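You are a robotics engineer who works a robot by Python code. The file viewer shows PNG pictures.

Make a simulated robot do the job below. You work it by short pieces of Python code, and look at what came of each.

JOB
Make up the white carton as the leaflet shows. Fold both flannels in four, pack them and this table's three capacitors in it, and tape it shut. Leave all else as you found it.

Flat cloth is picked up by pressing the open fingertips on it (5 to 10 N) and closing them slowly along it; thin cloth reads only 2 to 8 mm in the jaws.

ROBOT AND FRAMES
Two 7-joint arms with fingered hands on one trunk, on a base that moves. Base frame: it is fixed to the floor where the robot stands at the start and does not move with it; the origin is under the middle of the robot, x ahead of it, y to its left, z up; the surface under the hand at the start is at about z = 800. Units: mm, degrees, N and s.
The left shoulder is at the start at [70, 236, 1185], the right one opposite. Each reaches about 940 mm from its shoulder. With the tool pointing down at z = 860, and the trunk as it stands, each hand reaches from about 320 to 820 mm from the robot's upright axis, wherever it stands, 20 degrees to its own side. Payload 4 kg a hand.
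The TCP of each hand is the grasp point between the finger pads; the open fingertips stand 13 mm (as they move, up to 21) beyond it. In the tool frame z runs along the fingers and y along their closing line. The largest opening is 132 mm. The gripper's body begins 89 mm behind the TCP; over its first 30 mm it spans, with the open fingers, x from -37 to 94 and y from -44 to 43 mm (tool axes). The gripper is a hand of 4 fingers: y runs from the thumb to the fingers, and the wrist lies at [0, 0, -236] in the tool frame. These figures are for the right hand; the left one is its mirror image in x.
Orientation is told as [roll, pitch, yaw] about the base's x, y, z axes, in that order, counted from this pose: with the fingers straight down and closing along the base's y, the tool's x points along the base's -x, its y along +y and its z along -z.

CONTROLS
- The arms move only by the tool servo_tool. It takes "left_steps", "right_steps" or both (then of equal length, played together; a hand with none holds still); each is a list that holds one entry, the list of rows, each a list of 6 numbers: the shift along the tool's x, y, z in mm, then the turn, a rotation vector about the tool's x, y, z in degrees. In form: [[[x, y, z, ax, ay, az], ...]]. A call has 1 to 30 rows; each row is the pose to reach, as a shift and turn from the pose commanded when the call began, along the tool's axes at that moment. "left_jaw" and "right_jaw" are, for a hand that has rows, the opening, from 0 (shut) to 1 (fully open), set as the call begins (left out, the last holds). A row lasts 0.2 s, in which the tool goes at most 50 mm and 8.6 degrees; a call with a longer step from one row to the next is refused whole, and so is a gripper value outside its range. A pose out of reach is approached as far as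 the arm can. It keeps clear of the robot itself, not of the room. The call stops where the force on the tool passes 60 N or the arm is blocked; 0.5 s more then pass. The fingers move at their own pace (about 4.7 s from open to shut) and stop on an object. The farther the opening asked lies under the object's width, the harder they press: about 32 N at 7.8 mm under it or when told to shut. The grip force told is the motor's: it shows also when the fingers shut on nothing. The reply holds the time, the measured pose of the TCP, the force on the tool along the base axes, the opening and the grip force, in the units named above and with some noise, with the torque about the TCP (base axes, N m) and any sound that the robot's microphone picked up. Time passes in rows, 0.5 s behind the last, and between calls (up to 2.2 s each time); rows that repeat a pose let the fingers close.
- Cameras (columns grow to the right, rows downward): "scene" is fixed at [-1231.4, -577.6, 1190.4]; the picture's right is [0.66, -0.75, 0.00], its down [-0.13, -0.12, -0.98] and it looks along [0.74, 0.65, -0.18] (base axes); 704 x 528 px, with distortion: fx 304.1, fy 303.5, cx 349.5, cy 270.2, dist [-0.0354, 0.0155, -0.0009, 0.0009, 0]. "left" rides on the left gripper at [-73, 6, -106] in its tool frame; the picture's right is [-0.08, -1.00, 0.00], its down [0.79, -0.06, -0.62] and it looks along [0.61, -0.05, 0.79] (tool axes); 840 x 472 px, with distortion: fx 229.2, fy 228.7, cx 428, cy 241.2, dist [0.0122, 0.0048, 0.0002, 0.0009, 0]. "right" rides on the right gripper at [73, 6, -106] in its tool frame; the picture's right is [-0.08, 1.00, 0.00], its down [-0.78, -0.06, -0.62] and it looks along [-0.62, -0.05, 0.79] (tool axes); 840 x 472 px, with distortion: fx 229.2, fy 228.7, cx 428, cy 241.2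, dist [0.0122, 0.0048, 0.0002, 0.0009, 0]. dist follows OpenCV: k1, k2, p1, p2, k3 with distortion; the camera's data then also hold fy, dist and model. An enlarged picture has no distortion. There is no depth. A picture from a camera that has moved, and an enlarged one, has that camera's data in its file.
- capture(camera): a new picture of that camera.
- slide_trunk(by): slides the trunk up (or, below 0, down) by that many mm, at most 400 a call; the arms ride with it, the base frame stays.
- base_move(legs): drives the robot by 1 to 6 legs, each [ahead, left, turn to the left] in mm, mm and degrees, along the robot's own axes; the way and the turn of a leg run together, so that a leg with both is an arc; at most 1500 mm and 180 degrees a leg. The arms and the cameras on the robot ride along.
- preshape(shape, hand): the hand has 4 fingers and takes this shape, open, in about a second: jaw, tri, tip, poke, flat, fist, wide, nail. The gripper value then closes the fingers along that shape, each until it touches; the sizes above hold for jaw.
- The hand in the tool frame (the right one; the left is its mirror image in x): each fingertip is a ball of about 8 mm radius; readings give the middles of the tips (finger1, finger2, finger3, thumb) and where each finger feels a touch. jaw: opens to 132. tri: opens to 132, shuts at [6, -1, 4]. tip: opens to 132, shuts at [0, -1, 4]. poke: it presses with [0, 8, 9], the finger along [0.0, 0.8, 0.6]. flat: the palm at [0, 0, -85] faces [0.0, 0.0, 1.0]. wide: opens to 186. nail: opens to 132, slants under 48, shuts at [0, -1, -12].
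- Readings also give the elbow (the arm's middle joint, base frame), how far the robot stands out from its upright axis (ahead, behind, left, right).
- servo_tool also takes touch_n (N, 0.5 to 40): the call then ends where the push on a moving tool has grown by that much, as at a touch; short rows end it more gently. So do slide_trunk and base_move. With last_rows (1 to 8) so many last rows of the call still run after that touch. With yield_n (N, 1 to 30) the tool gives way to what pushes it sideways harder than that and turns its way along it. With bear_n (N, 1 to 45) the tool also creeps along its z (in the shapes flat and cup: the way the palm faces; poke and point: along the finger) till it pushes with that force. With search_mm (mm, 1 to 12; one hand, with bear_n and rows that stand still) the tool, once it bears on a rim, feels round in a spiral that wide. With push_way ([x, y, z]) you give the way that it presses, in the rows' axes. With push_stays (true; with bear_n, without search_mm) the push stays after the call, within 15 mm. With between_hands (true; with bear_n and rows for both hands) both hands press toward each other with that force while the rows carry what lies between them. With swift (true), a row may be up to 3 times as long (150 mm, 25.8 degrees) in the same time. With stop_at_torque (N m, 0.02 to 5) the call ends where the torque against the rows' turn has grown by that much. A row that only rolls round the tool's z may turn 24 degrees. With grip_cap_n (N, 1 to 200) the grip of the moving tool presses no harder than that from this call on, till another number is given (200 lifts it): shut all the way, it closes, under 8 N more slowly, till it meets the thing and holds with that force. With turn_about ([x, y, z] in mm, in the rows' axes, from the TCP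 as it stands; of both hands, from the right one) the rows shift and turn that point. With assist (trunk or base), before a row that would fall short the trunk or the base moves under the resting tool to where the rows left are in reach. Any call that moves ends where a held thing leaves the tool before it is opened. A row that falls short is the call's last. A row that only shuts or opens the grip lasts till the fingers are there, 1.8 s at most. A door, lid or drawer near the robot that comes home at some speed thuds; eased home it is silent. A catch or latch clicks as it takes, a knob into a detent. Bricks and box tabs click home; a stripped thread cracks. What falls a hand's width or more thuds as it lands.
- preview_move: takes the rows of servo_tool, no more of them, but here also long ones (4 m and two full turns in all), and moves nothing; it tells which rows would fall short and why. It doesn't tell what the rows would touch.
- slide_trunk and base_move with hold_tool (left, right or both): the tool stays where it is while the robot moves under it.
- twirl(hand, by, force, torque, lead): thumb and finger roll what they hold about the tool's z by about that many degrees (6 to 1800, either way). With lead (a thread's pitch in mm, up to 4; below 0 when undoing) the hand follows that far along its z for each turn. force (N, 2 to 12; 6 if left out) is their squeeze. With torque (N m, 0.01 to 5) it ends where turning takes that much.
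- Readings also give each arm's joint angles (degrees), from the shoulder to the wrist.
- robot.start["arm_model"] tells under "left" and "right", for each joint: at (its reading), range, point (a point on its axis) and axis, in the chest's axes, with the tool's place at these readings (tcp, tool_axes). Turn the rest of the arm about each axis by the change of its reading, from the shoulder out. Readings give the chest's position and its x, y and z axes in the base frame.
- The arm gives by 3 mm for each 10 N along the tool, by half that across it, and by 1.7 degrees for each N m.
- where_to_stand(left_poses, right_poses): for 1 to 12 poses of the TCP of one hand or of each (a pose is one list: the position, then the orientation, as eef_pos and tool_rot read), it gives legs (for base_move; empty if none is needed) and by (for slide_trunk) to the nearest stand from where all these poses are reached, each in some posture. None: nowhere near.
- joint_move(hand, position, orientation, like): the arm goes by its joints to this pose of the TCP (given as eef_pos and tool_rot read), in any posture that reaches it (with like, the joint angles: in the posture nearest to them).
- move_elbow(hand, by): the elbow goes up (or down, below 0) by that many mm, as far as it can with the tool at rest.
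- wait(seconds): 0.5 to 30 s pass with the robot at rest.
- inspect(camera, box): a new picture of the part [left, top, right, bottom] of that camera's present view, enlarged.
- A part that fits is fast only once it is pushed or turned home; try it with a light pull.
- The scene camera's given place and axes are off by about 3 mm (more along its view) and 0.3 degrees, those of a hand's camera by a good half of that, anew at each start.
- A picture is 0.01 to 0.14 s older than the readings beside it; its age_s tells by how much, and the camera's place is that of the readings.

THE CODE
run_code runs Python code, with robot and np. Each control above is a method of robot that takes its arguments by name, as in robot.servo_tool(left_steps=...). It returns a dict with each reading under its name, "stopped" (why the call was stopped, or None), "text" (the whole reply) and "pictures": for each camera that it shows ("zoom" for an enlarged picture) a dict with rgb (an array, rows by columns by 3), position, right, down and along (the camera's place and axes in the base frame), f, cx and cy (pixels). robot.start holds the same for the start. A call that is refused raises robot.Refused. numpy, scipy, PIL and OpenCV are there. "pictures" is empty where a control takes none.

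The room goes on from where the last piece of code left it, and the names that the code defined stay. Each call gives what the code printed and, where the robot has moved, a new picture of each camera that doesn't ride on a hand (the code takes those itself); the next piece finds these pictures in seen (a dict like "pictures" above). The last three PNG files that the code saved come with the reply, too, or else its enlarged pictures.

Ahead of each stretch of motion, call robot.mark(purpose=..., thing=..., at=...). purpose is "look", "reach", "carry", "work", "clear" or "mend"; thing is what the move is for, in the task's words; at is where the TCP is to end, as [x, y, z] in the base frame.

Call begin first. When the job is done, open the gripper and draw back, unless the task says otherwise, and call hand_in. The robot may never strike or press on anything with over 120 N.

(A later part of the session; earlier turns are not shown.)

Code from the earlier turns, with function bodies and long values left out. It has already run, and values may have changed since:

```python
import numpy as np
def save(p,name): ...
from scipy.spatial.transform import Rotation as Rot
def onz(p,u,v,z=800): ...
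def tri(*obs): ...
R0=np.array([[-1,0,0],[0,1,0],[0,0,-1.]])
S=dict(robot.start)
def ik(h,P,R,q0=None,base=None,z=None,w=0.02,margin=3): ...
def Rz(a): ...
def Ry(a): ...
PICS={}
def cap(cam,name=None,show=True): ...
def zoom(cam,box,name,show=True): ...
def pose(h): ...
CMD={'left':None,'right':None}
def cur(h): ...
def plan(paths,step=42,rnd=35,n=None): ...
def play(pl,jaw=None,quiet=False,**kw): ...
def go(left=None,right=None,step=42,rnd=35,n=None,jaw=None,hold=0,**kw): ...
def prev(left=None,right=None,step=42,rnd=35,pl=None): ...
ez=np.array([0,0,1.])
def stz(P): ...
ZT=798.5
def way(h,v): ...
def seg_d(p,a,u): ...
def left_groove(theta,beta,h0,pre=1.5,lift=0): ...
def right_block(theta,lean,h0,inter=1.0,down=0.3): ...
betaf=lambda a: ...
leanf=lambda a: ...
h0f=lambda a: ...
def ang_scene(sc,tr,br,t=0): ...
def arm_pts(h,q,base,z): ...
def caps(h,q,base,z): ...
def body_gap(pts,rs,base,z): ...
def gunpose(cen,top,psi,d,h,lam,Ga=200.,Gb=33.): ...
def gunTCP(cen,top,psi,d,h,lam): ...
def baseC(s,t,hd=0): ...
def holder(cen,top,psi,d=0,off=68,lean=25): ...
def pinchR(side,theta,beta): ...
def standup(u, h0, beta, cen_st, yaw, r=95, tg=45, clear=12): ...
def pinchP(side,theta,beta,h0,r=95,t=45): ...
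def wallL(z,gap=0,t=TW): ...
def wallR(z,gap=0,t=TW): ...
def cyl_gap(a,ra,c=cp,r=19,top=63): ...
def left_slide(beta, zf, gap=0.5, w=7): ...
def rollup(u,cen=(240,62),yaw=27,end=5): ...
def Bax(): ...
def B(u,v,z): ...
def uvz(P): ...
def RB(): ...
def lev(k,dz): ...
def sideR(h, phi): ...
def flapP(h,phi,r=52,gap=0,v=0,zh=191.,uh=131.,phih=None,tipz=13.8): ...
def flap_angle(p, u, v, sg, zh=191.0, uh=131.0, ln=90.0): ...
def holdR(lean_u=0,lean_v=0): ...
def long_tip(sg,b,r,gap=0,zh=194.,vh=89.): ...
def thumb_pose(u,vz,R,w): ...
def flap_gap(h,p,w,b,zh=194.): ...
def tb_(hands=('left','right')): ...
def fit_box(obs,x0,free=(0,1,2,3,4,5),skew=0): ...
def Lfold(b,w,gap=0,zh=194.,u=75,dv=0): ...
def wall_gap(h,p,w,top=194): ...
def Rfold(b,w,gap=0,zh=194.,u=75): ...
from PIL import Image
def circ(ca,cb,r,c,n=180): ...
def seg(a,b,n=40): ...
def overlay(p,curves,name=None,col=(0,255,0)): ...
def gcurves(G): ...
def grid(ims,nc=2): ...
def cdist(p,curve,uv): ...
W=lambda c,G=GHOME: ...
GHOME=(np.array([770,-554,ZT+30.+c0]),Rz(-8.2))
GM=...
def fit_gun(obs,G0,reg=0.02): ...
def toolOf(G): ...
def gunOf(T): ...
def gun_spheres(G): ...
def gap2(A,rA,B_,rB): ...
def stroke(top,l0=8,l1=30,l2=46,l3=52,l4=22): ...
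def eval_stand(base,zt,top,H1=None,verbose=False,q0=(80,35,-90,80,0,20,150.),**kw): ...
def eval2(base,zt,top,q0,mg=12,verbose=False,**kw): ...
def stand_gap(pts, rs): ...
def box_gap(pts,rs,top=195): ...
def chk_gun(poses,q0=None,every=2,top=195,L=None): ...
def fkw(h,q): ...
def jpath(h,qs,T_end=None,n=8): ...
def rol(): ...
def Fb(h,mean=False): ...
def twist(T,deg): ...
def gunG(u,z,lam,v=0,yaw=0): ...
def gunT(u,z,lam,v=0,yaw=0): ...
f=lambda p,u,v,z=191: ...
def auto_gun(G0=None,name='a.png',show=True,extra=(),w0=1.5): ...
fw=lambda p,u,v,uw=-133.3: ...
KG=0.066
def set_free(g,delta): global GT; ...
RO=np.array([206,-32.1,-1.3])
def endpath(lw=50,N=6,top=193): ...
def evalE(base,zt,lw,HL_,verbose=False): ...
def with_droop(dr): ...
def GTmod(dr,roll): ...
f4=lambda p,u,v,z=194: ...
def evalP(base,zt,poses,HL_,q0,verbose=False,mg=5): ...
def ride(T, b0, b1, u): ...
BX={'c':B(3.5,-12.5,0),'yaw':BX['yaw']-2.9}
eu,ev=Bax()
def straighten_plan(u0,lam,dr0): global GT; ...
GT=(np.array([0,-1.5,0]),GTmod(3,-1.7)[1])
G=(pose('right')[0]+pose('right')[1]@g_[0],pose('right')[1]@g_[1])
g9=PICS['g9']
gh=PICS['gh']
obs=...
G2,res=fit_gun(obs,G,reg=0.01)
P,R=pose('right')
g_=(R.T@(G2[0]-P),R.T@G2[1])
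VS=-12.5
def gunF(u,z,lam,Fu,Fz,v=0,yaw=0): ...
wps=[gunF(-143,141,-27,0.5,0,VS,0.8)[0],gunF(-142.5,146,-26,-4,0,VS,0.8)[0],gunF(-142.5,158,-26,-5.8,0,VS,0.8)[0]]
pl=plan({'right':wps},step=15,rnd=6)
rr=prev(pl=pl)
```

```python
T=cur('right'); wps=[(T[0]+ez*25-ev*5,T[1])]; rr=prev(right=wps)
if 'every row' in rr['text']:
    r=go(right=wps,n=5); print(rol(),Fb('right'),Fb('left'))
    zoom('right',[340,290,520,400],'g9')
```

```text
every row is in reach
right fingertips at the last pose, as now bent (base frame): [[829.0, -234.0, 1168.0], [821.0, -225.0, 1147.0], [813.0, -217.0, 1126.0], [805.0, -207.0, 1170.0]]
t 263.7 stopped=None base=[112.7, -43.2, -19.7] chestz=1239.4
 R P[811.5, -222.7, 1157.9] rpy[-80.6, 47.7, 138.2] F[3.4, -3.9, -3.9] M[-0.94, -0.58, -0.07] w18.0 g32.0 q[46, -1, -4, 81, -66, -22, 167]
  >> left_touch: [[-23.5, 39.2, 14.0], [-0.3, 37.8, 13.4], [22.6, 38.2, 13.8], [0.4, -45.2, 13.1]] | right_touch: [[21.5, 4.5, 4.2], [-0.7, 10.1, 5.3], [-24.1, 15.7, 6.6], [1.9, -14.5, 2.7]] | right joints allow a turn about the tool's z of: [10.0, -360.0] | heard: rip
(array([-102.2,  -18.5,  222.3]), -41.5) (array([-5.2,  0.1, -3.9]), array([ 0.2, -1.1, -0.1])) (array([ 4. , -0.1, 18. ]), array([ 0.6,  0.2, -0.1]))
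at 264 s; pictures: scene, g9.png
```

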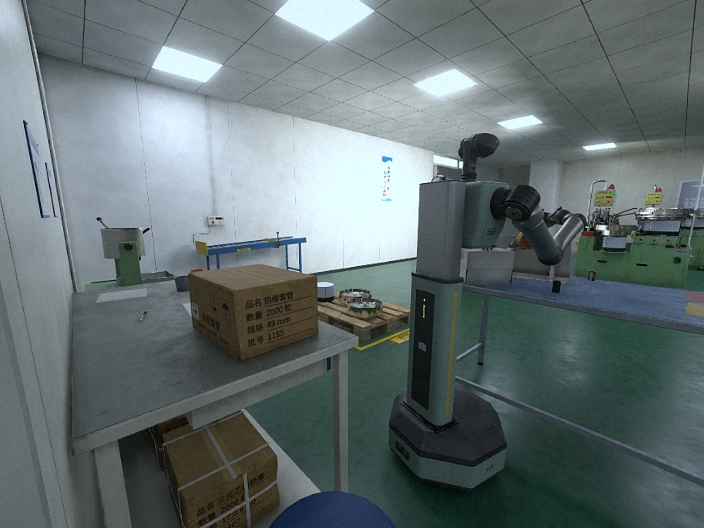

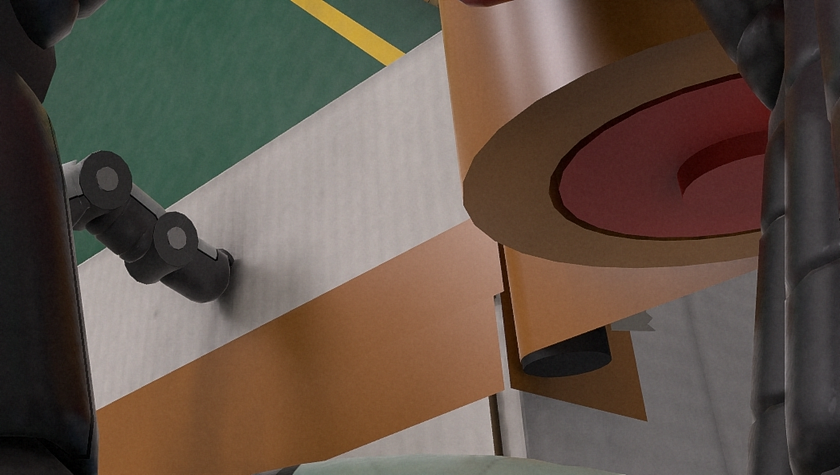

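```python
GT=(GT[0],GTmod(7,-2)[1]); VS=-13
wps=[gunF(-140,196,-22,-3.5,2.5,VS,0)[0],gunF(-131,205,-16,-1.5,2,VS,0)[0],gunF(-116,204.5,-14,0,7,VS,0)[0],gunF(-98,204.5,-16,0,7,VS,0)[0]]
pl=plan({'right':wps},step=18,rnd=6); chk_gun(pl['right'],every=4); rr=prev(pl=pl)
for lc in (-54,-50):
    cut=[gunF(-97,205,-35,0,2,VS,0)[0],gunF(-97,206,lc,0,3.5,VS,0)[0]]
    pl2=plan({'right':wps+cut},step=30,rnd=6); chk_gun(pl2['right'],every=50); rr=prev(pl=pl2)
```

```text
0 [ 811. -218. 1159.] [ 47  -1  -4  80 -66 -22 168] 0 roller [-97. -11. 226.] stand 85 box 14 cap 209 left 59 body 221 low 171
4 [ 805. -208. 1176.] [ 48   0  -7  83 -66 -23 161] 0 roller [-114.  -13.  213.] stand 81 box 4 cap 218 left 75 body 223 low 177
8 [ 787. -186. 1197.] [ 48   0 -10  90 -65 -26 156] 0 roller [-122.  -13.  209.] stand 86 box 2 cap 226 left 81 body 216 low 174
12 [ 773. -170. 1201.] [ 46   1 -13  96 -62 -29 148] 0 roller [-142.  -13.  196.] stand 86 box 0 cap 227 left 91 body 208 low 166
14 [ 764. -159. 1199.] [ 45   1 -14  98 -62 -30 148] 0 roller [-129.  -13.  193.] stand 94 box -11 cap 228 left 77 body 200 low 159
every row is in reach
right fingertips at the last pose, as now bent (base frame): [[776.0, -164.0, 1220.0], [777.0, -168.0, 1196.0], [778.0, -171.0, 1172.0], [754.0, -143.0, 1201.0]]
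0 [ 810. -218. 1160.] [ 47  -1  -4  80 -66 -22 167] 0 roller [-98. -11. 225.] stand 85 box 13 cap 210 left 60 body 221 low 171
17 [ 829. -235. 1102.] [ 47   0  -3  68 -66 -15 163] 0 roller [-108.  -13.  188.] stand 64 box -20 cap 181 left 72 body 228 low 154
every row is in reach
right fingertips at the last pose, as now bent (base frame): [[848.0, -249.0, 1110.0], [838.0, -240.0, 1090.0], [828.0, -230.0, 1071.0], [823.0, -224.0, 1116.0]]
0 [ 810. -218. 1160.] [ 47  -1  -4  80 -66 -22 167] 0 roller [-98. -11. 225.] stand 85 box 13 cap 210 left 60 body 221 low 171
16 [ 824. -230. 1116.] [ 47   0  -4  71 -66 -17 162] 0 roller [-109.  -13.  189.] stand 70 box -20 cap 188 left 72 body 226 low 163
every row is in reach
right fingertips at the last pose, as now bent (base frame): [[843.0, -243.0, 1125.0], [834.0, -235.0, 1104.0], [825.0, -226.0, 1084.0], [818.0, -217.0, 1128.0]]
at 264 s; pictures: scene
```

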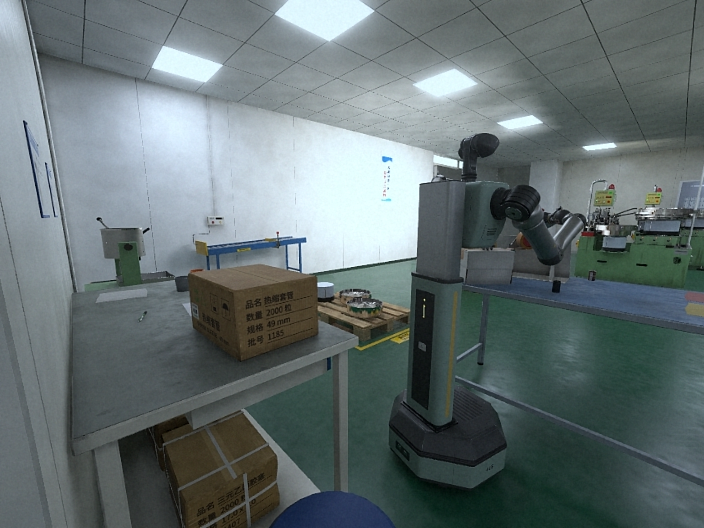

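```python
wps=[gunF(-140,197,-18,-3.5,2,VS,0)[0],gunF(-130,207,-6,-1.5,0.5,VS,0)[0],gunF(-112,206.5,2,-0.8,0.5,VS,0)[0]]
robot.mark(purpose='work',thing='tape over the corner',at=[float(x) for x in wps[-1][0]])
r=go(right=wps,step=22,rnd=8); print(rol(),Fb('right'),Fb('left'))
T=cur('right'); r=play(plan({'right':[(T[0]+eu*14,T[1])]},n=6),bear_n=6,push_way=way('right',-ez)); print(rol(),Fb('right'),Fb('left'))
zoom('right',[340,290,520,400],'g9'); cap('left','l45')
```

```text
t 267.0 stopped=None base=[112.7, -43.2, -19.7] chestz=1239.4
 R P[730.6, -120.7, 1219.4] rpy[0.8, 82.9, -141.0] F[0.0, 0.0, -3.2] M[-0.02, 0.19, -0.03] w17.6 g32.3 q[44, 0, -18, 108, -62, -37, 148]
  >> left_touch: [[-23.3, 38.9, 14.6], [-0.9, 39.0, 14.3], [22.2, 39.0, 14.2], [-1.8, -45.2, 14.1]] | right_touch: [[22.7, 7.3, 4.2], [0.2, 8.7, 3.3], [-23.3, 9.8, 4.9], [-0.3, -12.9, 3.2]] | right joints allow a turn about the tool's z of: [30.0, -360.0]
(array([-106.6,  -14.3,  207.5]), 0.5) (array([ 0. ,  0. , -3.2]), array([ 0.2,  0.1, -0. ])) (array([ 3.7, -0. , 19.8]), array([ 0.6,  0.1, -0.1]))
t 268.7 stopped=None base=[112.7, -43.2, -19.7] chestz=1239.5
 R P[721.5, -110.2, 1219.0] rpy[1.3, 83.2, -140.6] F[0.5, -0.9, 3.3] M[0.02, 0.1, 0.01] w17.6 g31.8 q[43, -1, -19, 110, -61, -38, 149]
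  >> left_touch: [[-23.3, 39.4, 14.0], [-0.9, 39.3, 13.3], [22.4, 39.2, 14.5], [-2.3, -44.0, 13.7]] | right_touch: [[23.1, 6.7, 5.5], [-0.1, 8.7, 3.8], [-22.8, 9.7, 4.6], [-0.4, -13.6, 3.3]] | right joints allow a turn about the tool's z of: [30.0, -360.0] | heard: rip
(array([-92.9, -13.3, 207. ]), 0.5) (array([-1. , -0.2,  3.3]), array([0.1, 0.1, 0. ])) (array([ 3.1,  0.2, 19.8]), array([ 0.5,  0.1, -0.1]))
at 269 s; pictures: scene, g9.png, l45.png
```

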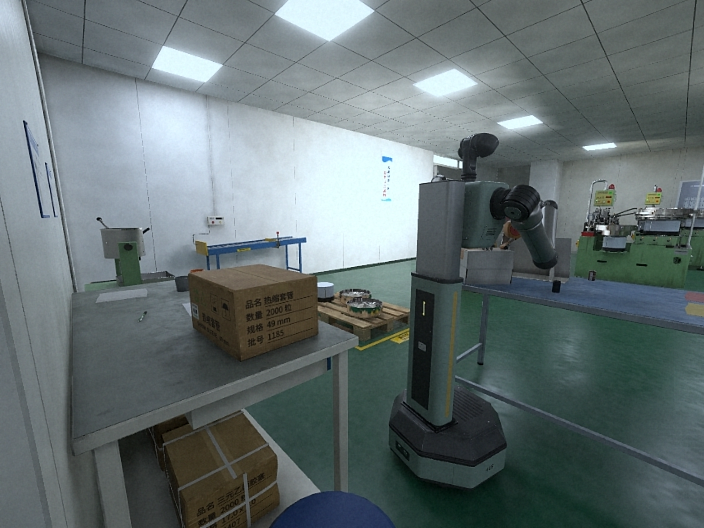

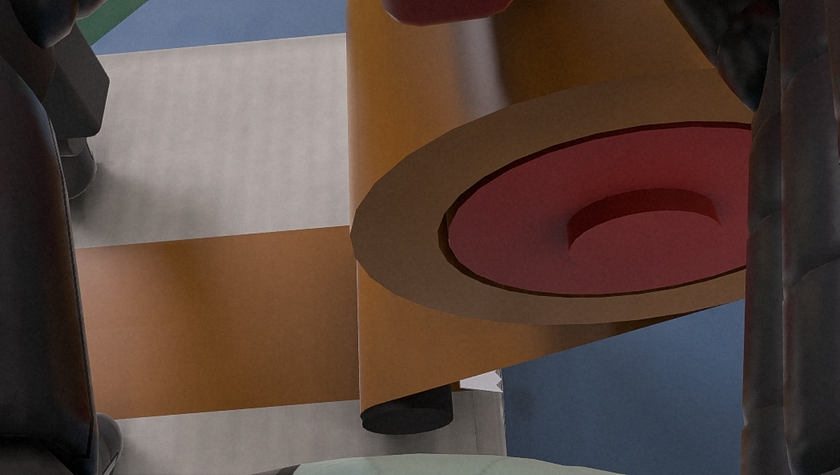

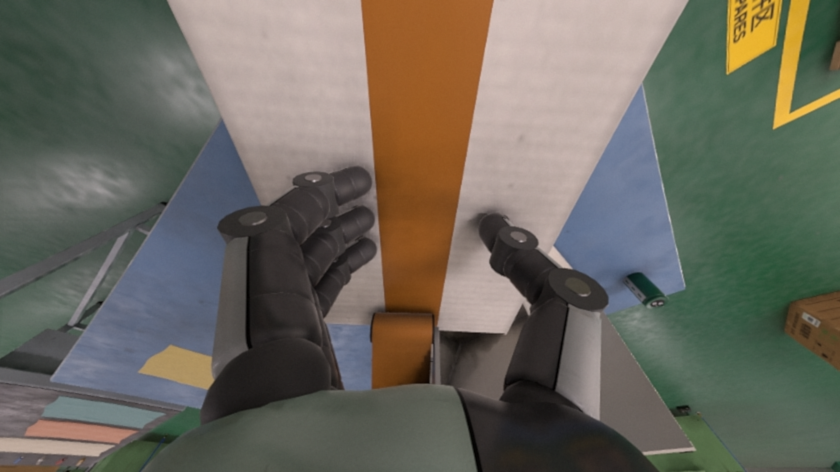

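```python
VS=-10
cut=[gunF(-93,207.5,-25,0,1.5,VS,0)[0],gunF(-94,207.5,-45,0,2,VS,0)[0],gunF(-94,208.5,-54,0,4,VS,0)[0]]
pl=plan({'right':cut},step=40,rnd=10); rr=prev(pl=pl)
if 'every row' in rr['text']:
    robot.mark(purpose='work',thing='cut the tape',at=[float(x) for x in cut[-1][0]])
    r=play(pl); print(rol(),Fb('right'),Fb('left'))
    zoom('right',[340,290,520,400],'g9'); zoom('left',[350,290,470,380],'a1'); zoom('scene',[490,225,550,275],'sb')
```

```text
every row is in reach
right fingertips at the last pose, as now bent (base frame): [[851.0, -245.0, 1109.0], [839.0, -235.0, 1092.0], [826.0, -225.0, 1076.0], [823.0, -218.0, 1117.0]]
t 270.9 stopped=None base=[112.7, -43.2, -19.7] chestz=1239.5
 R P[829.6, -232.3, 1104.0] rpy[-81.5, 41.9, 139.6] F[0.4, 0.2, 1.8] M[0.38, 0.42, -0.11] w18.0 g31.7 q[47, 0, -4, 70, -66, -16, 163]
  >> left_touch: [[-23.2, 38.4, 13.9], [0.0, 38.8, 13.9], [22.0, 39.1, 14.1], -] | right_touch: [[24.1, 11.5, 4.4], [0.8, 8.1, 4.2], [-22.5, 6.1, 3.6], [-0.7, -13.5, 3.6]] | right joints allow a turn about the tool's z of: [20.0, -360.0] | heard: rip, snap
(array([-108.7,  -10.2,  185.2]), -47.1) (array([-0.1,  0.4,  1.8]), array([ 0.1,  0.6, -0.1])) (array([ 2.7,  0.2, 19.2]), array([ 0.7,  0.2, -0.1]))
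at 271 s; pictures: scene, g9.png, a1.png, sb.png
```

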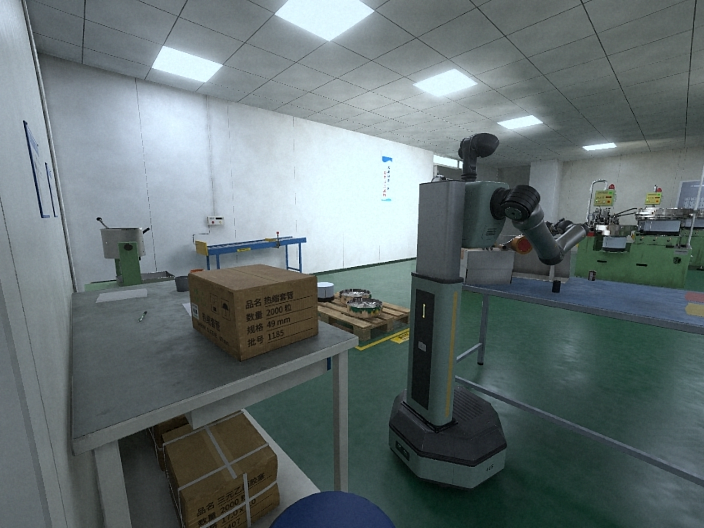

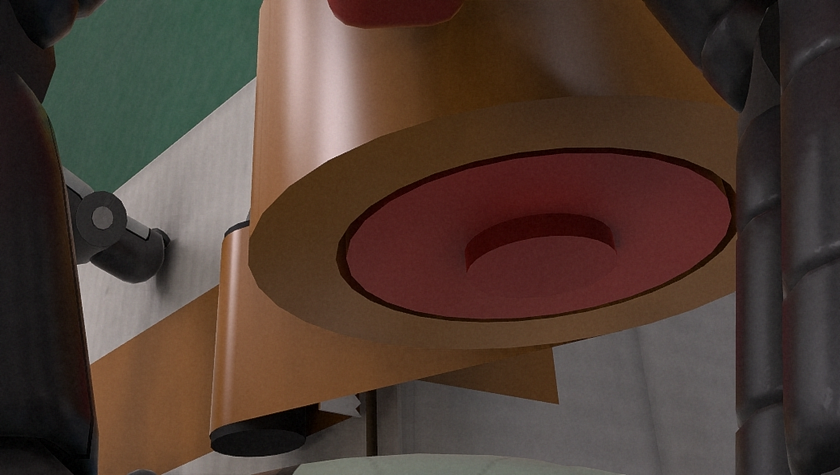

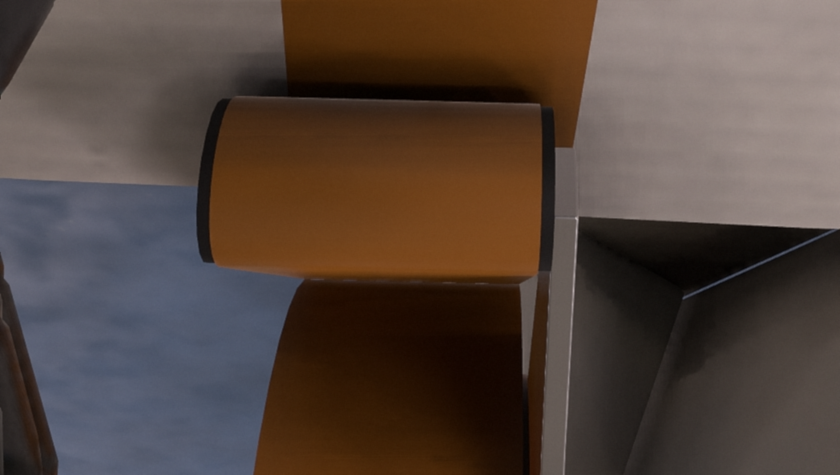

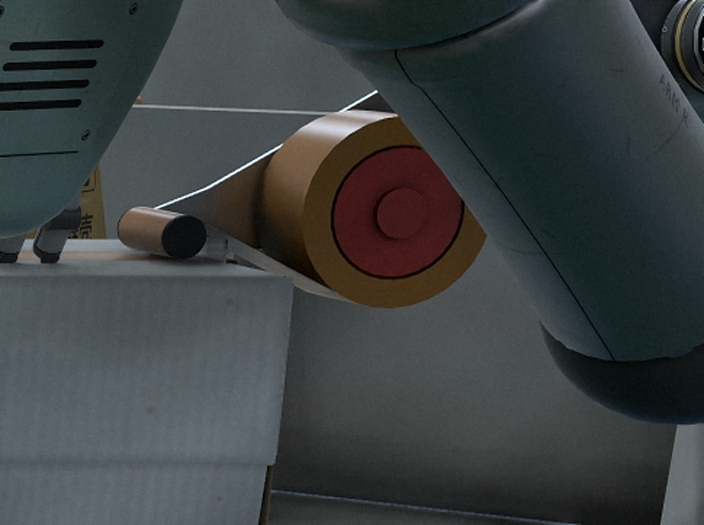

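```python
GT=(np.array([-7.3,-1.8,0.]),GTmod(18,-4)[1]); Th=toolOf(GHOME); print(Th[0],Rot.from_matrix(Th[1]@R0.T).as_euler('xyz',degrees=True))
b0=S['robot x, y, heading']
for z in (1240,1180,1130):
    q,e,er=ik('right',*Th,q0=[105,31,-137,43,-70,37,18],base=b0,z=z); print(z,q.round(),round(e,1),round(er,1))
qh=ik('right',Th[0]+[-40,20,150],Th[1],q0=[105,31,-120,50,-70,20,18])[0]; print(qh.round())
```

```text
[ 763.4 -551.1  831.6] [  4.2 -18.   -9.4]
1240 [  88.   16. -126.   35.  -45.   26.   24.] 0.0 0.0
1180 [  95.   19. -125.   42.  -49.   25.   25.] 0.0 0.0
1130 [ 100.   20. -125.   44.  -53.   27.   24.] 0.0 0.0
[ 104.   29. -113.   60.  -63.   15.   25.]
at 271 s; pictures: none, as the robot has not moved
```

```python
GT=(np.array([-7.3,-1.8,0.]),GTmod(7,-2)[1]); T1=gunT(-112,240,-42,-20,0)
q1=ik('right',*T1)[0]
GT=(np.array([-7.3,-1.8,0.]),GTmod(18,-4)[1]); Ta=(Th[0]+[-15,8,95],Th[1]); qa=ik('right',*Ta,q0=qh)[0]; print(q1.round(),qa.round())
wps=[T1]
for u in np.linspace(0,1,8)[1:]:
    p,r_=fkw('right',q1+(qa-q1)*u); z=T1[0][2]+(Ta[0][2]-T1[0][2])*u**2.2
    p=T1[0]+(Ta[0]-T1[0])*u+np.array([-105,-25,0])*np.sin(np.pi*u); p[2]=z; wps.append((p,r_))
wps[-1]=Ta
pl=plan({'right':wps},step=42); print(len(pl['right'])); chk_gun(pl['right'],every=2); rr=prev(pl=pl)
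```

```text
[ 51.   1.  -4.  75. -69. -19. 168.] [  97.   23. -116.   47.  -58.   19.   21.]
29
0 [ 826. -231. 1119.] [ 48   0  -4  70 -66 -16 163] 0 roller [-111.   26.  200.] stand 58 box -15 cap 191 left 83 body 229 low 170
2 [ 808. -242. 1173.] [ 52   3  -4  75 -71 -18 165] 0 roller [-126.   -2.  229.] stand 73 box 16 cap 224 left 86 body 244 low 196
4 [ 782. -267. 1172.] [ 55   8  -5  75 -78 -14 156] 0 roller [-164.  -57.  195.] stand 86 box 21 cap 233 left 122 body 261 low 180
6 [ 758. -292. 1170.] [ 57  15 -10  76 -81  -7 148] 0 roller [-210. -109.  170.] stand 96 box 63 cap 168 left 174 body 280 low 158
8 [ 735. -318. 1164.] [ 61  24 -19  76 -81   2 138] 0 roller [-263. -156.  152.] stand 104 box 120 cap 120 left 237 body 301 low 143
10 [ 714. -344. 1157.] [ 66  31 -27  77 -81   8 128] 0 roller [-318. -197.  145.] stand 109 box 181 cap 103 left 259 body 318 low 135
12 [ 698. -369. 1146.] [ 71  36 -37  76 -81  14 115] 0 roller [-376. -229.  145.] stand 111 box 219 cap 117 left 271 body 331 low 134
14 [ 685. -394. 1133.] [ 76  40 -45  76 -81  17 102] 0 roller [-431. -252.  153.] stand 116 box 246 cap 149 left 289 body 339 low 139
16 [ 679. -418. 1115.] [ 82  42 -55  74 -81  18  88] 0 roller [-483. -264.  163.] stand 117 box 251 cap 188 left 306 body 344 low 147
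18 [ 677. -441. 1094.] [ 86  43 -62  72 -81  17  74] 0 roller [-528. -266.  175.] stand 117 box 253 cap 203 left 325 body 345 low 156
20 [ 683. -464. 1067.] [ 88  41 -69  69 -81  14  59] 0 roller [-568. -256.  184.] stand 111 box 259 cap 198 left 344 body 344 low 161
22 [ 695. -487. 1035.] [ 90  38 -75  64 -79  11  45] 0 roller [-601. -237.  185.] stand 101 box 274 cap 174 left 370 body 342 low 158
24 [ 713. -509.  998.] [ 91  34 -82  58 -76   8  31] 0 roller [-626. -209.  176.] stand 87 box 298 cap 143 left 402 body 338 low 146
26 [ 735. -531.  953.] [ 91  27 -91  48 -71   6  16] 0 roller [-646. -176.  148.] stand 68 box 315 cap 128 left 425 body 332 low 116
28 [ 748. -543.  927.] [ 90  23 -96  41 -68   6   9] 0 roller [-655. -157.  129.] stand 66 box 326 cap 131 left 434 body 327 low 96
every row is in reach
right fingertips at the last pose, as now bent (base frame): [[731.0, -524.0, 915.0], [753.0, -530.0, 922.0], [774.0, -535.0, 930.0], [747.0, -564.0, 922.0]]
at 271 s; pictures: scene
```

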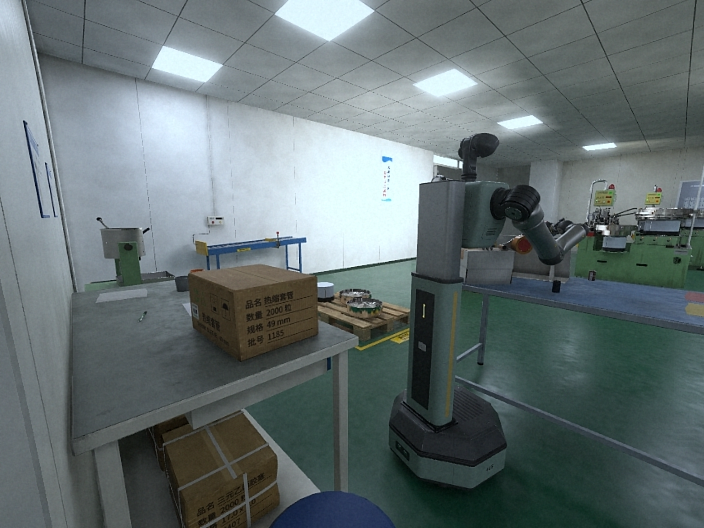

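```python
n=len(pl['right']); P,R=pose('left')
pll=plan({'left':[(P+ez*40,R),(B(10,40,330),R)]},n=10)['left']
pl['left']=[(P,R)]*4+pll+[pll[-1]]*(n-14)
robot.mark(purpose='carry',thing='tape gun back to its place',at=[float(x) for x in Th[0]])
r=play(pl); CMD['left']=None
cap('left','l46'); g_=auto_gun(w0=0.05); save(PICS['gh'],'r.png')
```

```text
t 277.8 stopped=None base=[112.7, -43.2, -19.7] chestz=1238.3
 R P[749.5, -544.0, 925.2] rpy[4.1, -18.2, -9.2] F[0.4, 0.2, -1.0] M[-0.26, -0.18, 0.02] w17.2 g32.0 q[95, 25, -107, 48, -62, 12, 17]
 L P[674.6, 27.6, 1121.9] rpy[-1.4, -0.2, 130.2] F[-0.2, -0.3, 0.1] M[0.03, -0.04, 0.02] w60.0 g0.1 q[143, 37, -131, 106, -76, 36, 28]
  >> right_touch: [[21.9, 7.2, 3.0], [-1.7, 11.3, 3.9], [-20.8, 10.2, 12.1], [0.6, -13.4, 5.0]] | left joints allow a turn about the tool's z of: [200.0, -140.0] | right joints allow a turn about the tool's z of: [180.0, -210.0]
gun in tool [-12.1 -18.9   4.1] [-17.3  61.8  -9.8] rms 1.91 | roller [-655.1 -243.9   -5.5] lam 45.6 axis off (u,z) deg [-25.8  40.2]
at 278 s; pictures: scene, l46.png, a.png, r.png
```

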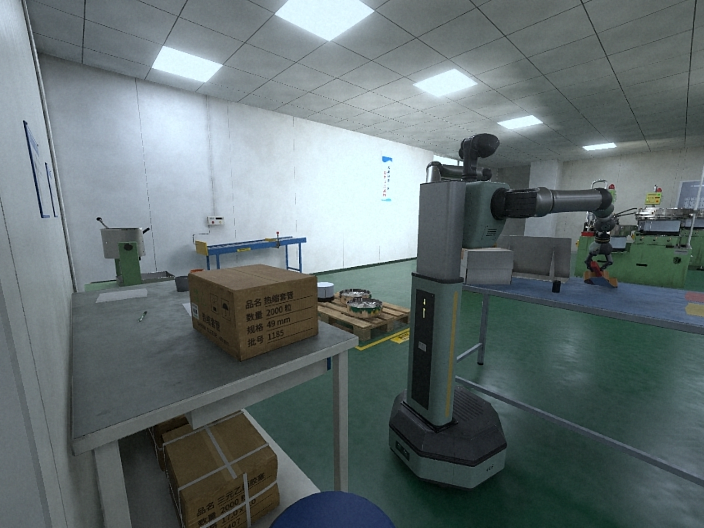

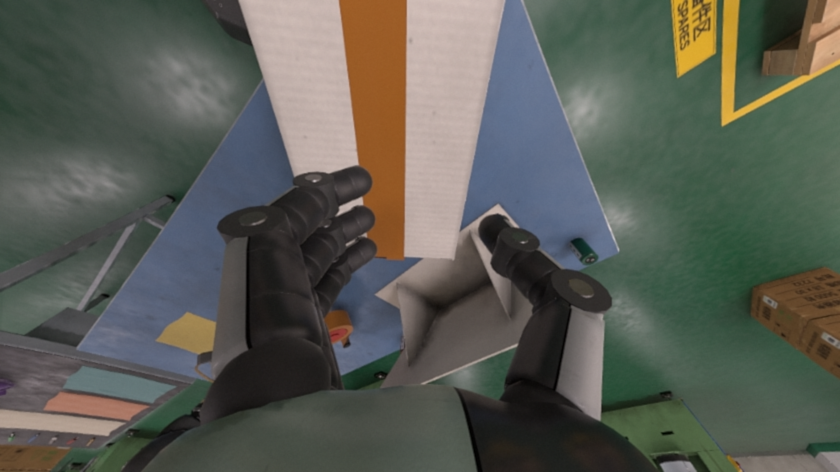

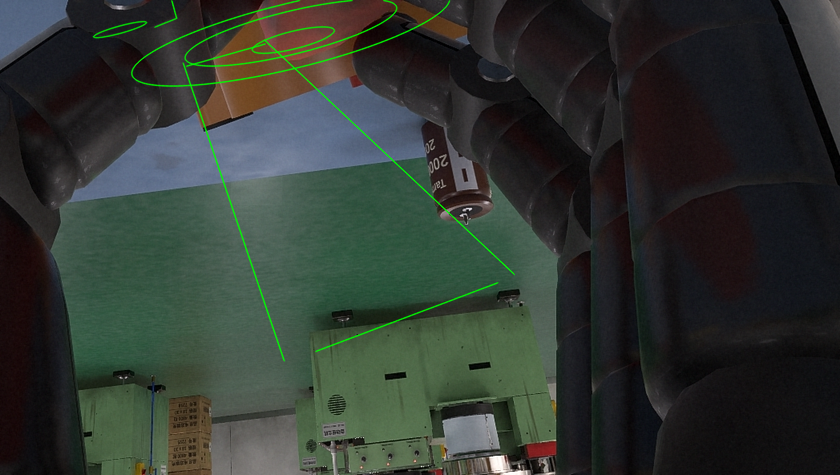

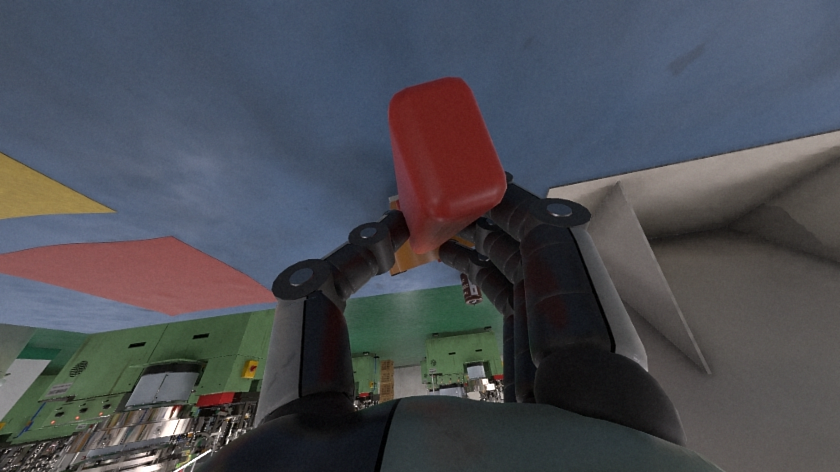

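```python
zoom('scene',[570,235,640,295],'sg'); zoom('left',[300,295,390,365],'a1'); zoom('right',[360,180,500,300],'g9'); print(S['right_fingertips'],S['right_touch'])
```

```text
[[22.8, 13.6, 5.2], [-0.1, 15.6, 5.2], [-22.8, 12.0, 4.3], [0.0, -19.0, 2.9]] [[21.9, 7.2, 3.0], [-1.7, 11.3, 3.9], [-20.8, 10.2, 12.1], [0.6, -13.4, 5.0]]
at 278 s; pictures: sg.png, a1.png, g9.png
```

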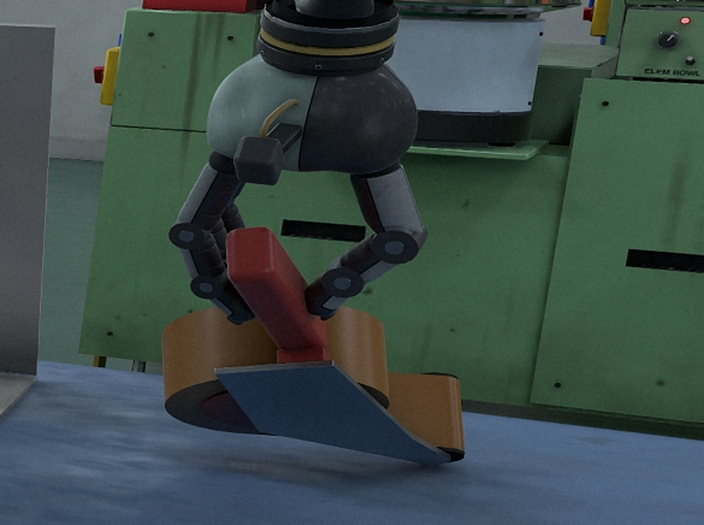

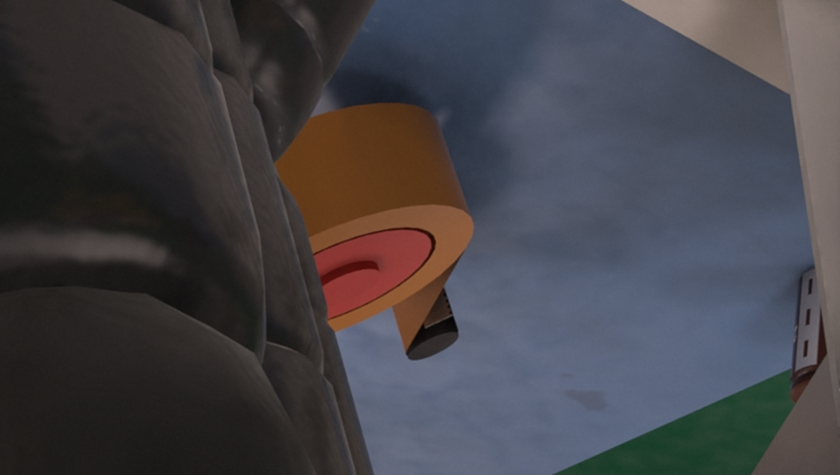

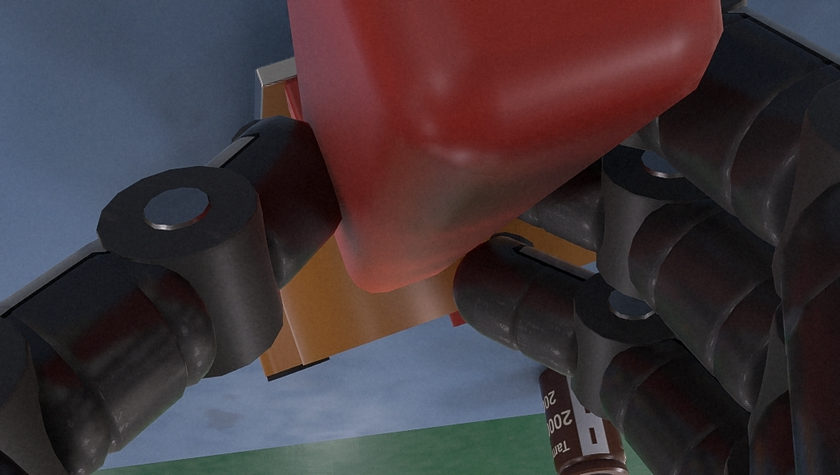

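```python
X,e=tri((PICS['a1'],433,345),(PICS['sg'],438,378)); print('roller top',X,e)
P,R=pose('right'); print(P)
d=X-P; hd_=np.degrees(np.arctan2(d[1],d[0])); print(hd_,np.linalg.norm(d))
# the gun's plane: roller top cap is at (213,-32,+25) from the grip
L=np.hypot(d[0],d[1]); pitch=np.degrees(np.arctan2(-d[2],np.sqrt(L*L-32**2)))+np.degrees(np.arctan2(25,213)); print('pitch',pitch)
adir=Rz(hd_+np.degrees(np.arcsin(32/L)))@np.array([1,0,0.]); print(np.degrees(np.arctan2(adir[1],adir[0])))
foot=X+Rot.from_rotvec(np.cross(ez,adir)*np.radians(pitch)).as_matrix()@(adir*10-ez*56); print('foot',foot)
def about(T,pt,axis,deg,deg_tool=None):
    Rr=Rot.from_rotvec(axis*np.radians(deg)).as_matrix(); Rt=Rot.from_rotvec(axis*np.radians(deg if deg_tool is None else deg_tool)).as_matrix()
    return pt+Rr@(T[0]-pt),Rt@T[1]
bax=np.cross(ez,adir); wps=[about((P,R),foot,bax,-pitch*u,-14*u) for u in(.33,.66,1)]; print(wps[-1][0]); prev(right=wps)
```

```text
roller top [ 951.8 -619.   848. ] [4.2, 4.2]
[ 749.5 -544.   925.2]
-20.35402395308914 229.15549229670776
pitch 26.578652213330177
-11.825173733444826
foot [ 936.  -615.7  793.5]
[ 712.2 -536.2  823. ]
every row is in reach
right fingertips at the last pose, as now bent (base frame): [[698.0, -522.0, 806.0], [718.0, -523.0, 819.0], [736.0, -529.0, 832.0], [712.0, -556.0, 819.0]]
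at 278 s; pictures: scene
```

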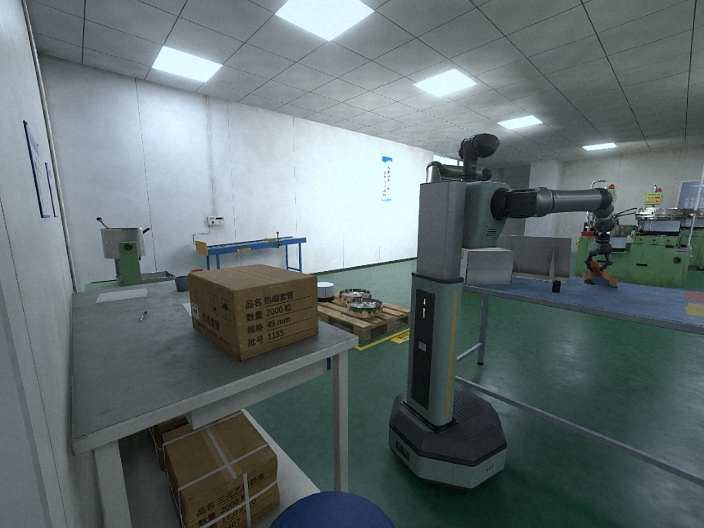

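```python
Rend=Rz(3)@Rot.from_rotvec(bax*np.radians(-10)).as_matrix()@R
robot.mark(purpose='carry',thing='tape gun back to its place',at=[755,-548,834])
r=go(right=[(np.array([755,-548,848.]),Rend)],step=24); print(Fb('right'))
r=go(right=[(np.array([755,-548,829.]),Rend)],n=4,touch_n=4)
print(S['right_touch']); zoom('scene',[570,245,640,305],'sg'); cap('right','r44')
```

```text
t 279.3 stopped=None base=[112.7, -43.2, -19.7] chestz=1238.5
 R P[754.9, -549.5, 849.3] rpy[3.6, -29.4, -6.1] F[-2.1, -0.9, 5.0] M[0.1, -0.58, -0.1] w17.2 g31.5 q[85, 33, -104, 60, -44, 1, 14]
  >> right_touch: [[22.3, 8.9, 4.2], [-0.1, 8.4, 3.3], [-19.2, 8.2, 8.4], [0.2, -13.8, 5.0]] | right joints allow a turn about the tool's z of: [360.0, -210.0]
(array([ 0.7, -2.2,  5. ]), array([-0.5, -0.3, -0.1]))
t 280.5 stopped=stopped in row 3 (right hand): the force on the tool changed by as much as was asked; the commanded pose now lies on the row's line, as far along as the tool got base=[112.8, -43.2, -19.7] chestz=1238.4
 R P[756.4, -549.9, 846.2] rpy[3.7, -30.2, -6.4] F[-1.0, -0.6, 4.2] M[0.1, -0.64, -0.08] w17.2 g32.1 q[84, 34, -104, 60, -43, 0, 14]
  >> right_touch: [[22.6, 9.1, 4.4], [-0.1, 9.4, 3.9], [-19.5, 8.7, 8.0], [-0.1, -13.8, 5.3]] | right joints allow a turn about the tool's z of: [360.0, -210.0] | stopped in row 3 (right hand): the force on the tool changed by as much as was asked; the commanded pose now lies on the row's line, as far along as the tool got
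[[22.6, 9.1, 4.4], [-0.1, 9.4, 3.9], [-19.5, 8.7, 8.0], [-0.1, -13.8, 5.3]]
at 280 s; pictures: scene, sg.png, r44.png
```

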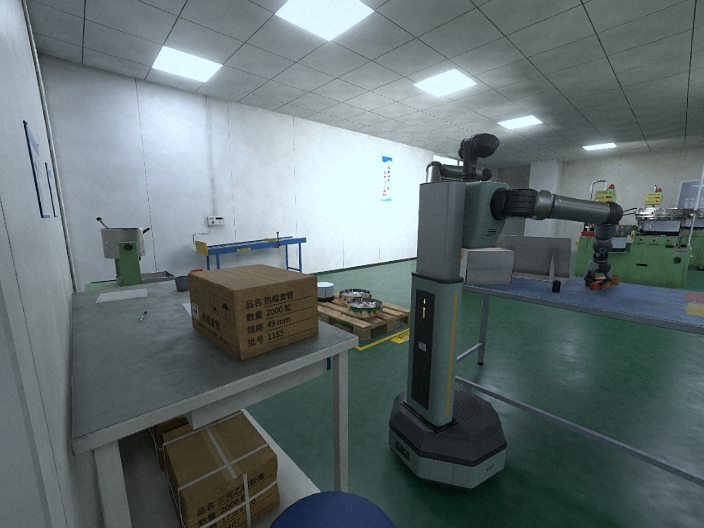

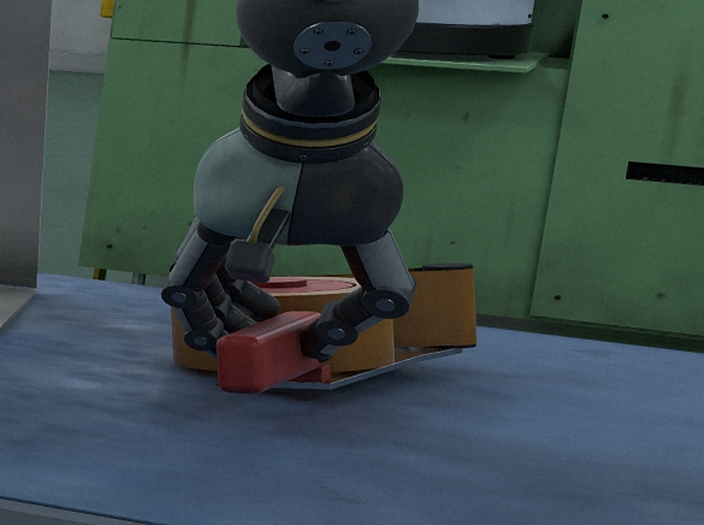

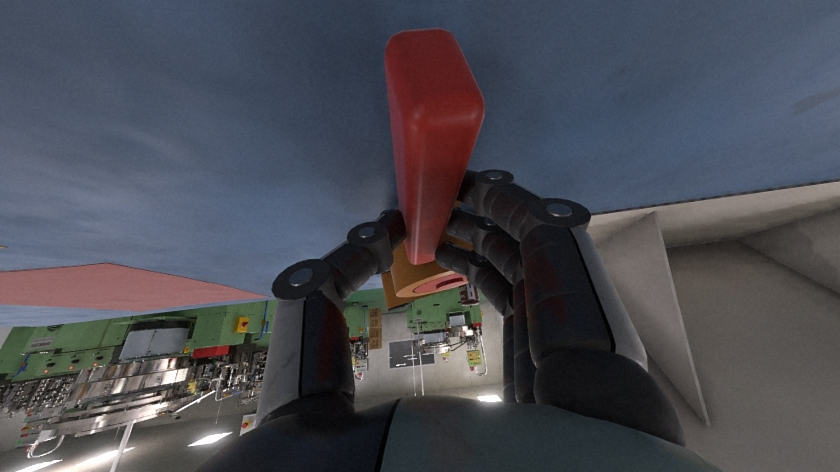

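```python
robot.mark(purpose='clear',thing='tape gun',at=[690,-500,960])
r=play({'right':[cur('right')]},jaw={'right':0.38})
P,R=cur('right')
r=go(right=[(P+[-15,2,45],R),(np.array([690,-500,975.]),Rz(5)@Ry(-8)@R0)],step=40)
cap('right','r45'); zoom('scene',[570,245,640,305],'sg')
```

```text
t 282.6 stopped=None base=[112.7, -43.2, -19.7] chestz=1238.3
 R P[756.3, -549.7, 844.4] rpy[3.2, -28.4, -5.8] F[0.0, -0.2, 0.4] M[0.02, 0.04, -0.01] w50.8 g0.0 q[85, 32, -104, 58, -44, 1, 14]
  >> left_mean force: [-0.21, -0.03, 0.11] | right_mean force: [-0.1, -0.28, 0.92] | right joints allow a turn about the tool's z of: [360.0, -210.0]
t 284.4 stopped=None base=[112.7, -43.2, -19.7] chestz=1237.8
 R P[694.5, -499.8, 975.5] rpy[-0.1, -6.2, 5.3] F[0.0, -0.2, 0.1] M[0.03, 0.02, -0.01] w50.8 g0.0 q[105, 21, -115, 56, -75, 21, 10]
  >> right joints allow a turn about the tool's z of: [170.0, -200.0]
at 284 s; pictures: scene, r45.png, sg.png
```

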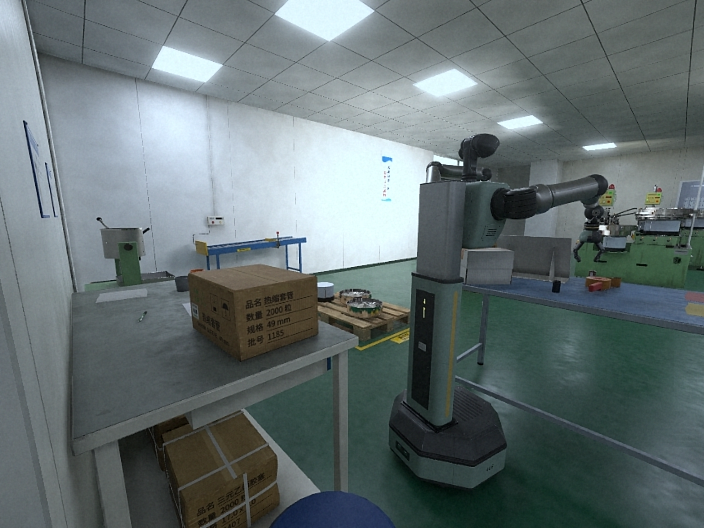

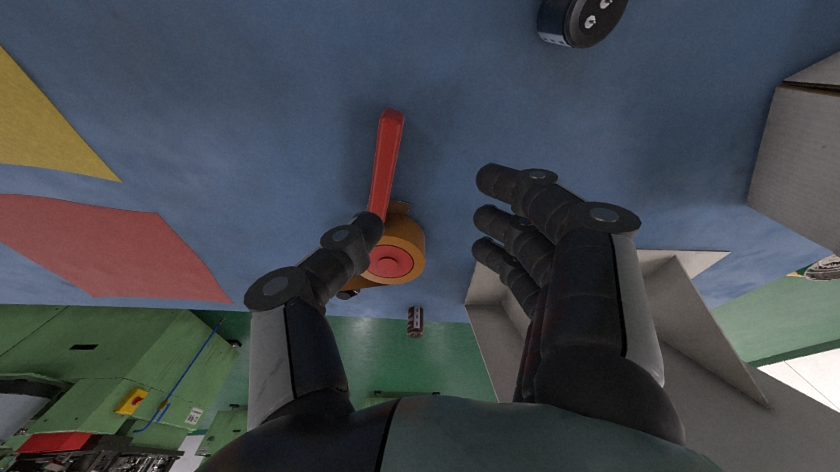

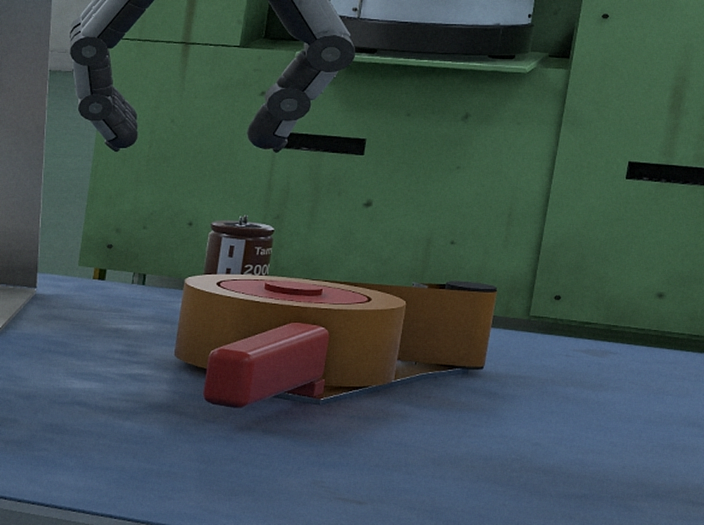

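```python
r45=PICS['r45']; l46=cap('left','l46',show=False)
he=onz(r45,392,117,846); hub=onz(r45,386,266,861); print('handle end',he,'hub',hub,'home hub',W(np.array([[95.6,27.2,28]]))[0], np.degrees(np.arctan2(*(onz(r45,377,212,846)-he)[[1,0]])))
f5=lambda u,v,z=195: uvz(onz(l46,u,v,ZT+z)).round(1).tolist()
print([f5(*x) for x in((454,258),(404,259),(375,258),(505,2),(406,2),(339,2),(237,2),(293,175))])
print(stz(BX['c']),BX['yaw'])
```

```text
handle end [ 674.2 -532.4  846. ] hub [ 867.4 -557.8  861. ] home hub [ 868.5 -540.7  856.5] -14.965838501221112
[[-126.8, 88.2, 195.0], [-132.6, 19.2, 195.0], [-132.9, -20.5, 195.0], [120.2, 87.8, 195.0], [114.8, 17.4, 195.0], [110.7, -29.6, 195.0], [103.7, -99.4, 195.0], [-20.1, -97.7, 195.0]]
[271.4  60.6   0. ] 47.449266879323176
at 284 s; pictures: none, as the robot has not moved
```

```python
BX={'c':B(0,-5,0),'yaw':BX['yaw']-0.3}; eu,ev=Bax()
def flipT(h,ang,zc,gap=0,cam0=0,uc=0):
    # ang: turn of the carton about +v; cam0: where the camera points at ang=0 (0 down, +90 -> as a positive turn carries it)
    sg=1 if h=='right' else -1; z=sg*ev
    camdir=Rot.from_rotvec(ev*np.radians(ang+cam0)).as_matrix()@(-ez); x=camdir*sg
    return B(uc,-sg*(92+13.8+gap),zc),np.stack([x,np.cross(z,x),z],1)
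print('positive turn carries the low side toward u:',(Rot.from_rotvec(ev*np.radians(90)).as_matrix()@(-ez))@eu)
def flip_eval(base,zt,cam0,sgn=1,verbose=False):
    out=[]
    for h in('left','right'):
        best=None
        for q0 in ([80,35,-90,80,0,-20,-46*(1 if h=='right' else -1)],[110,30,-120,70,-40,-60,-40*(1 if h=='right' else -1)],[60,30,-50,70,-20,-60,-90*(1 if h=='right' else -1)]):
            q=np.array(q0,float); E=0; low=1e9; Q=[]; bg=1e9
            for ang,zc in((0,124),(45,195),(90,195),(135,160),(180,73)):
                q,e,er=ik(h,*flipT(h,sgn*ang,zc,0,cam0),q0=q,base=base,z=zt,margin=8); E=max(E,e+3*er); Q.append(q)
                a,ra=caps(h,q,base,zt); low=min(low,(a[:,2]-ra).min()-ZT)
            jump=np.abs(np.diff(np.array(Q),axis=0)).max()
            sc=E+max(0,jump-70)
            if best is None or sc<best[0]: best=(round(sc,1),round(low),Q[0].round().astype(int).tolist(),Q[-1].round().astype(int).tolist())
        out.append(best)
    return out
for bb in((673,-385,-43),(560,-430,-35),(450,-430,-30),(350,-430,-35)):
    for zt in(1050,1150):
        print(bb,zt,flip_eval(baseC(*bb),zt,0))
```

```text
positive turn carries the low side toward u: 1.0000000000000002
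(673, -385, -43) 1050 [(np.float64(0.0), 23, [86, 55, -108, 86, 20, 58, -2], [62, 52, -72, 82, -22, 59, 148]), (np.float64(0.0), 23, [72, 55, -82, 87, -9, 58, -19], [52, 44, -48, 77, -53, 53, 128])]
(673, -385, -43) 1150 [(np.float64(0.0), 23, [76, 49, -112, 77, 30, 61, -3], [57, 46, -76, 71, -22, 64, 137]), (np.float64(0.0), 23, [64, 50, -86, 78, -6, 62, -27], [51, 39, -55, 63, -58, 58, 111])]
(560, -430, -35) 1050 [(np.float64(0.0), 23, [85, 54, -108, 80, 25, 71, 3], [67, 51, -76, 75, -36, 72, 136]), (np.float64(0.0), 23, [71, 62, -87, 107, 1, 38, -15], [50, 58, -65, 103, -14, 39, 152])]
(560, -430, -35) 1150 [(np.float64(0.0), 23, [74, 48, -109, 70, 32, 74, 0], [64, 44, -84, 62, -36, 78, 123]), (np.float64(0.0), 23, [63, 57, -91, 98, 5, 42, -24], [41, 52, -64, 92, -17, 44, 139])]
(450, -430, -30) 1050 [(np.float64(0.0), 23, [86, 60, -110, 83, 28, 79, 5], [72, 57, -83, 77, -41, 80, 128]), (np.float64(0.0), 23, [71, 65, -92, 124, 6, 19, -18], [57, 63, -82, 120, 3, 22, 154])]
(450, -430, -30) 1150 [(np.float64(0.0), 23, [74, 54, -110, 73, 34, 82, 0], [68, 49, -93, 65, -40, 85, 116]), (np.float64(0.0), 23, [62, 60, -97, 115, 11, 24, -28], [45, 57, -81, 109, 4, 28, 144])]
(350, -430, -35) 1050 [(np.float64(0.0), 23, [87, 79, -113, 88, 37, 89, 10], [80, 76, -99, 84, -39, 89, 122]), (np.float64(0.0), 23, [69, 48, -92, 127, 4, 4, -21], [53, 47, -80, 123, -3, 7, 149])]
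(350, -430, -35) 1150 [(np.float64(0.0), 23, [67, 73, -105, 79, 38, 90, 1], [72, 66, -105, 71, -42, 93, 106]), (np.float64(0.0), 23, [60, 45, -97, 118, 10, 10, -33], [41, 43, -80, 112, -2, 15, 137])]
at 284 s; pictures: none, as the robot has not moved
```

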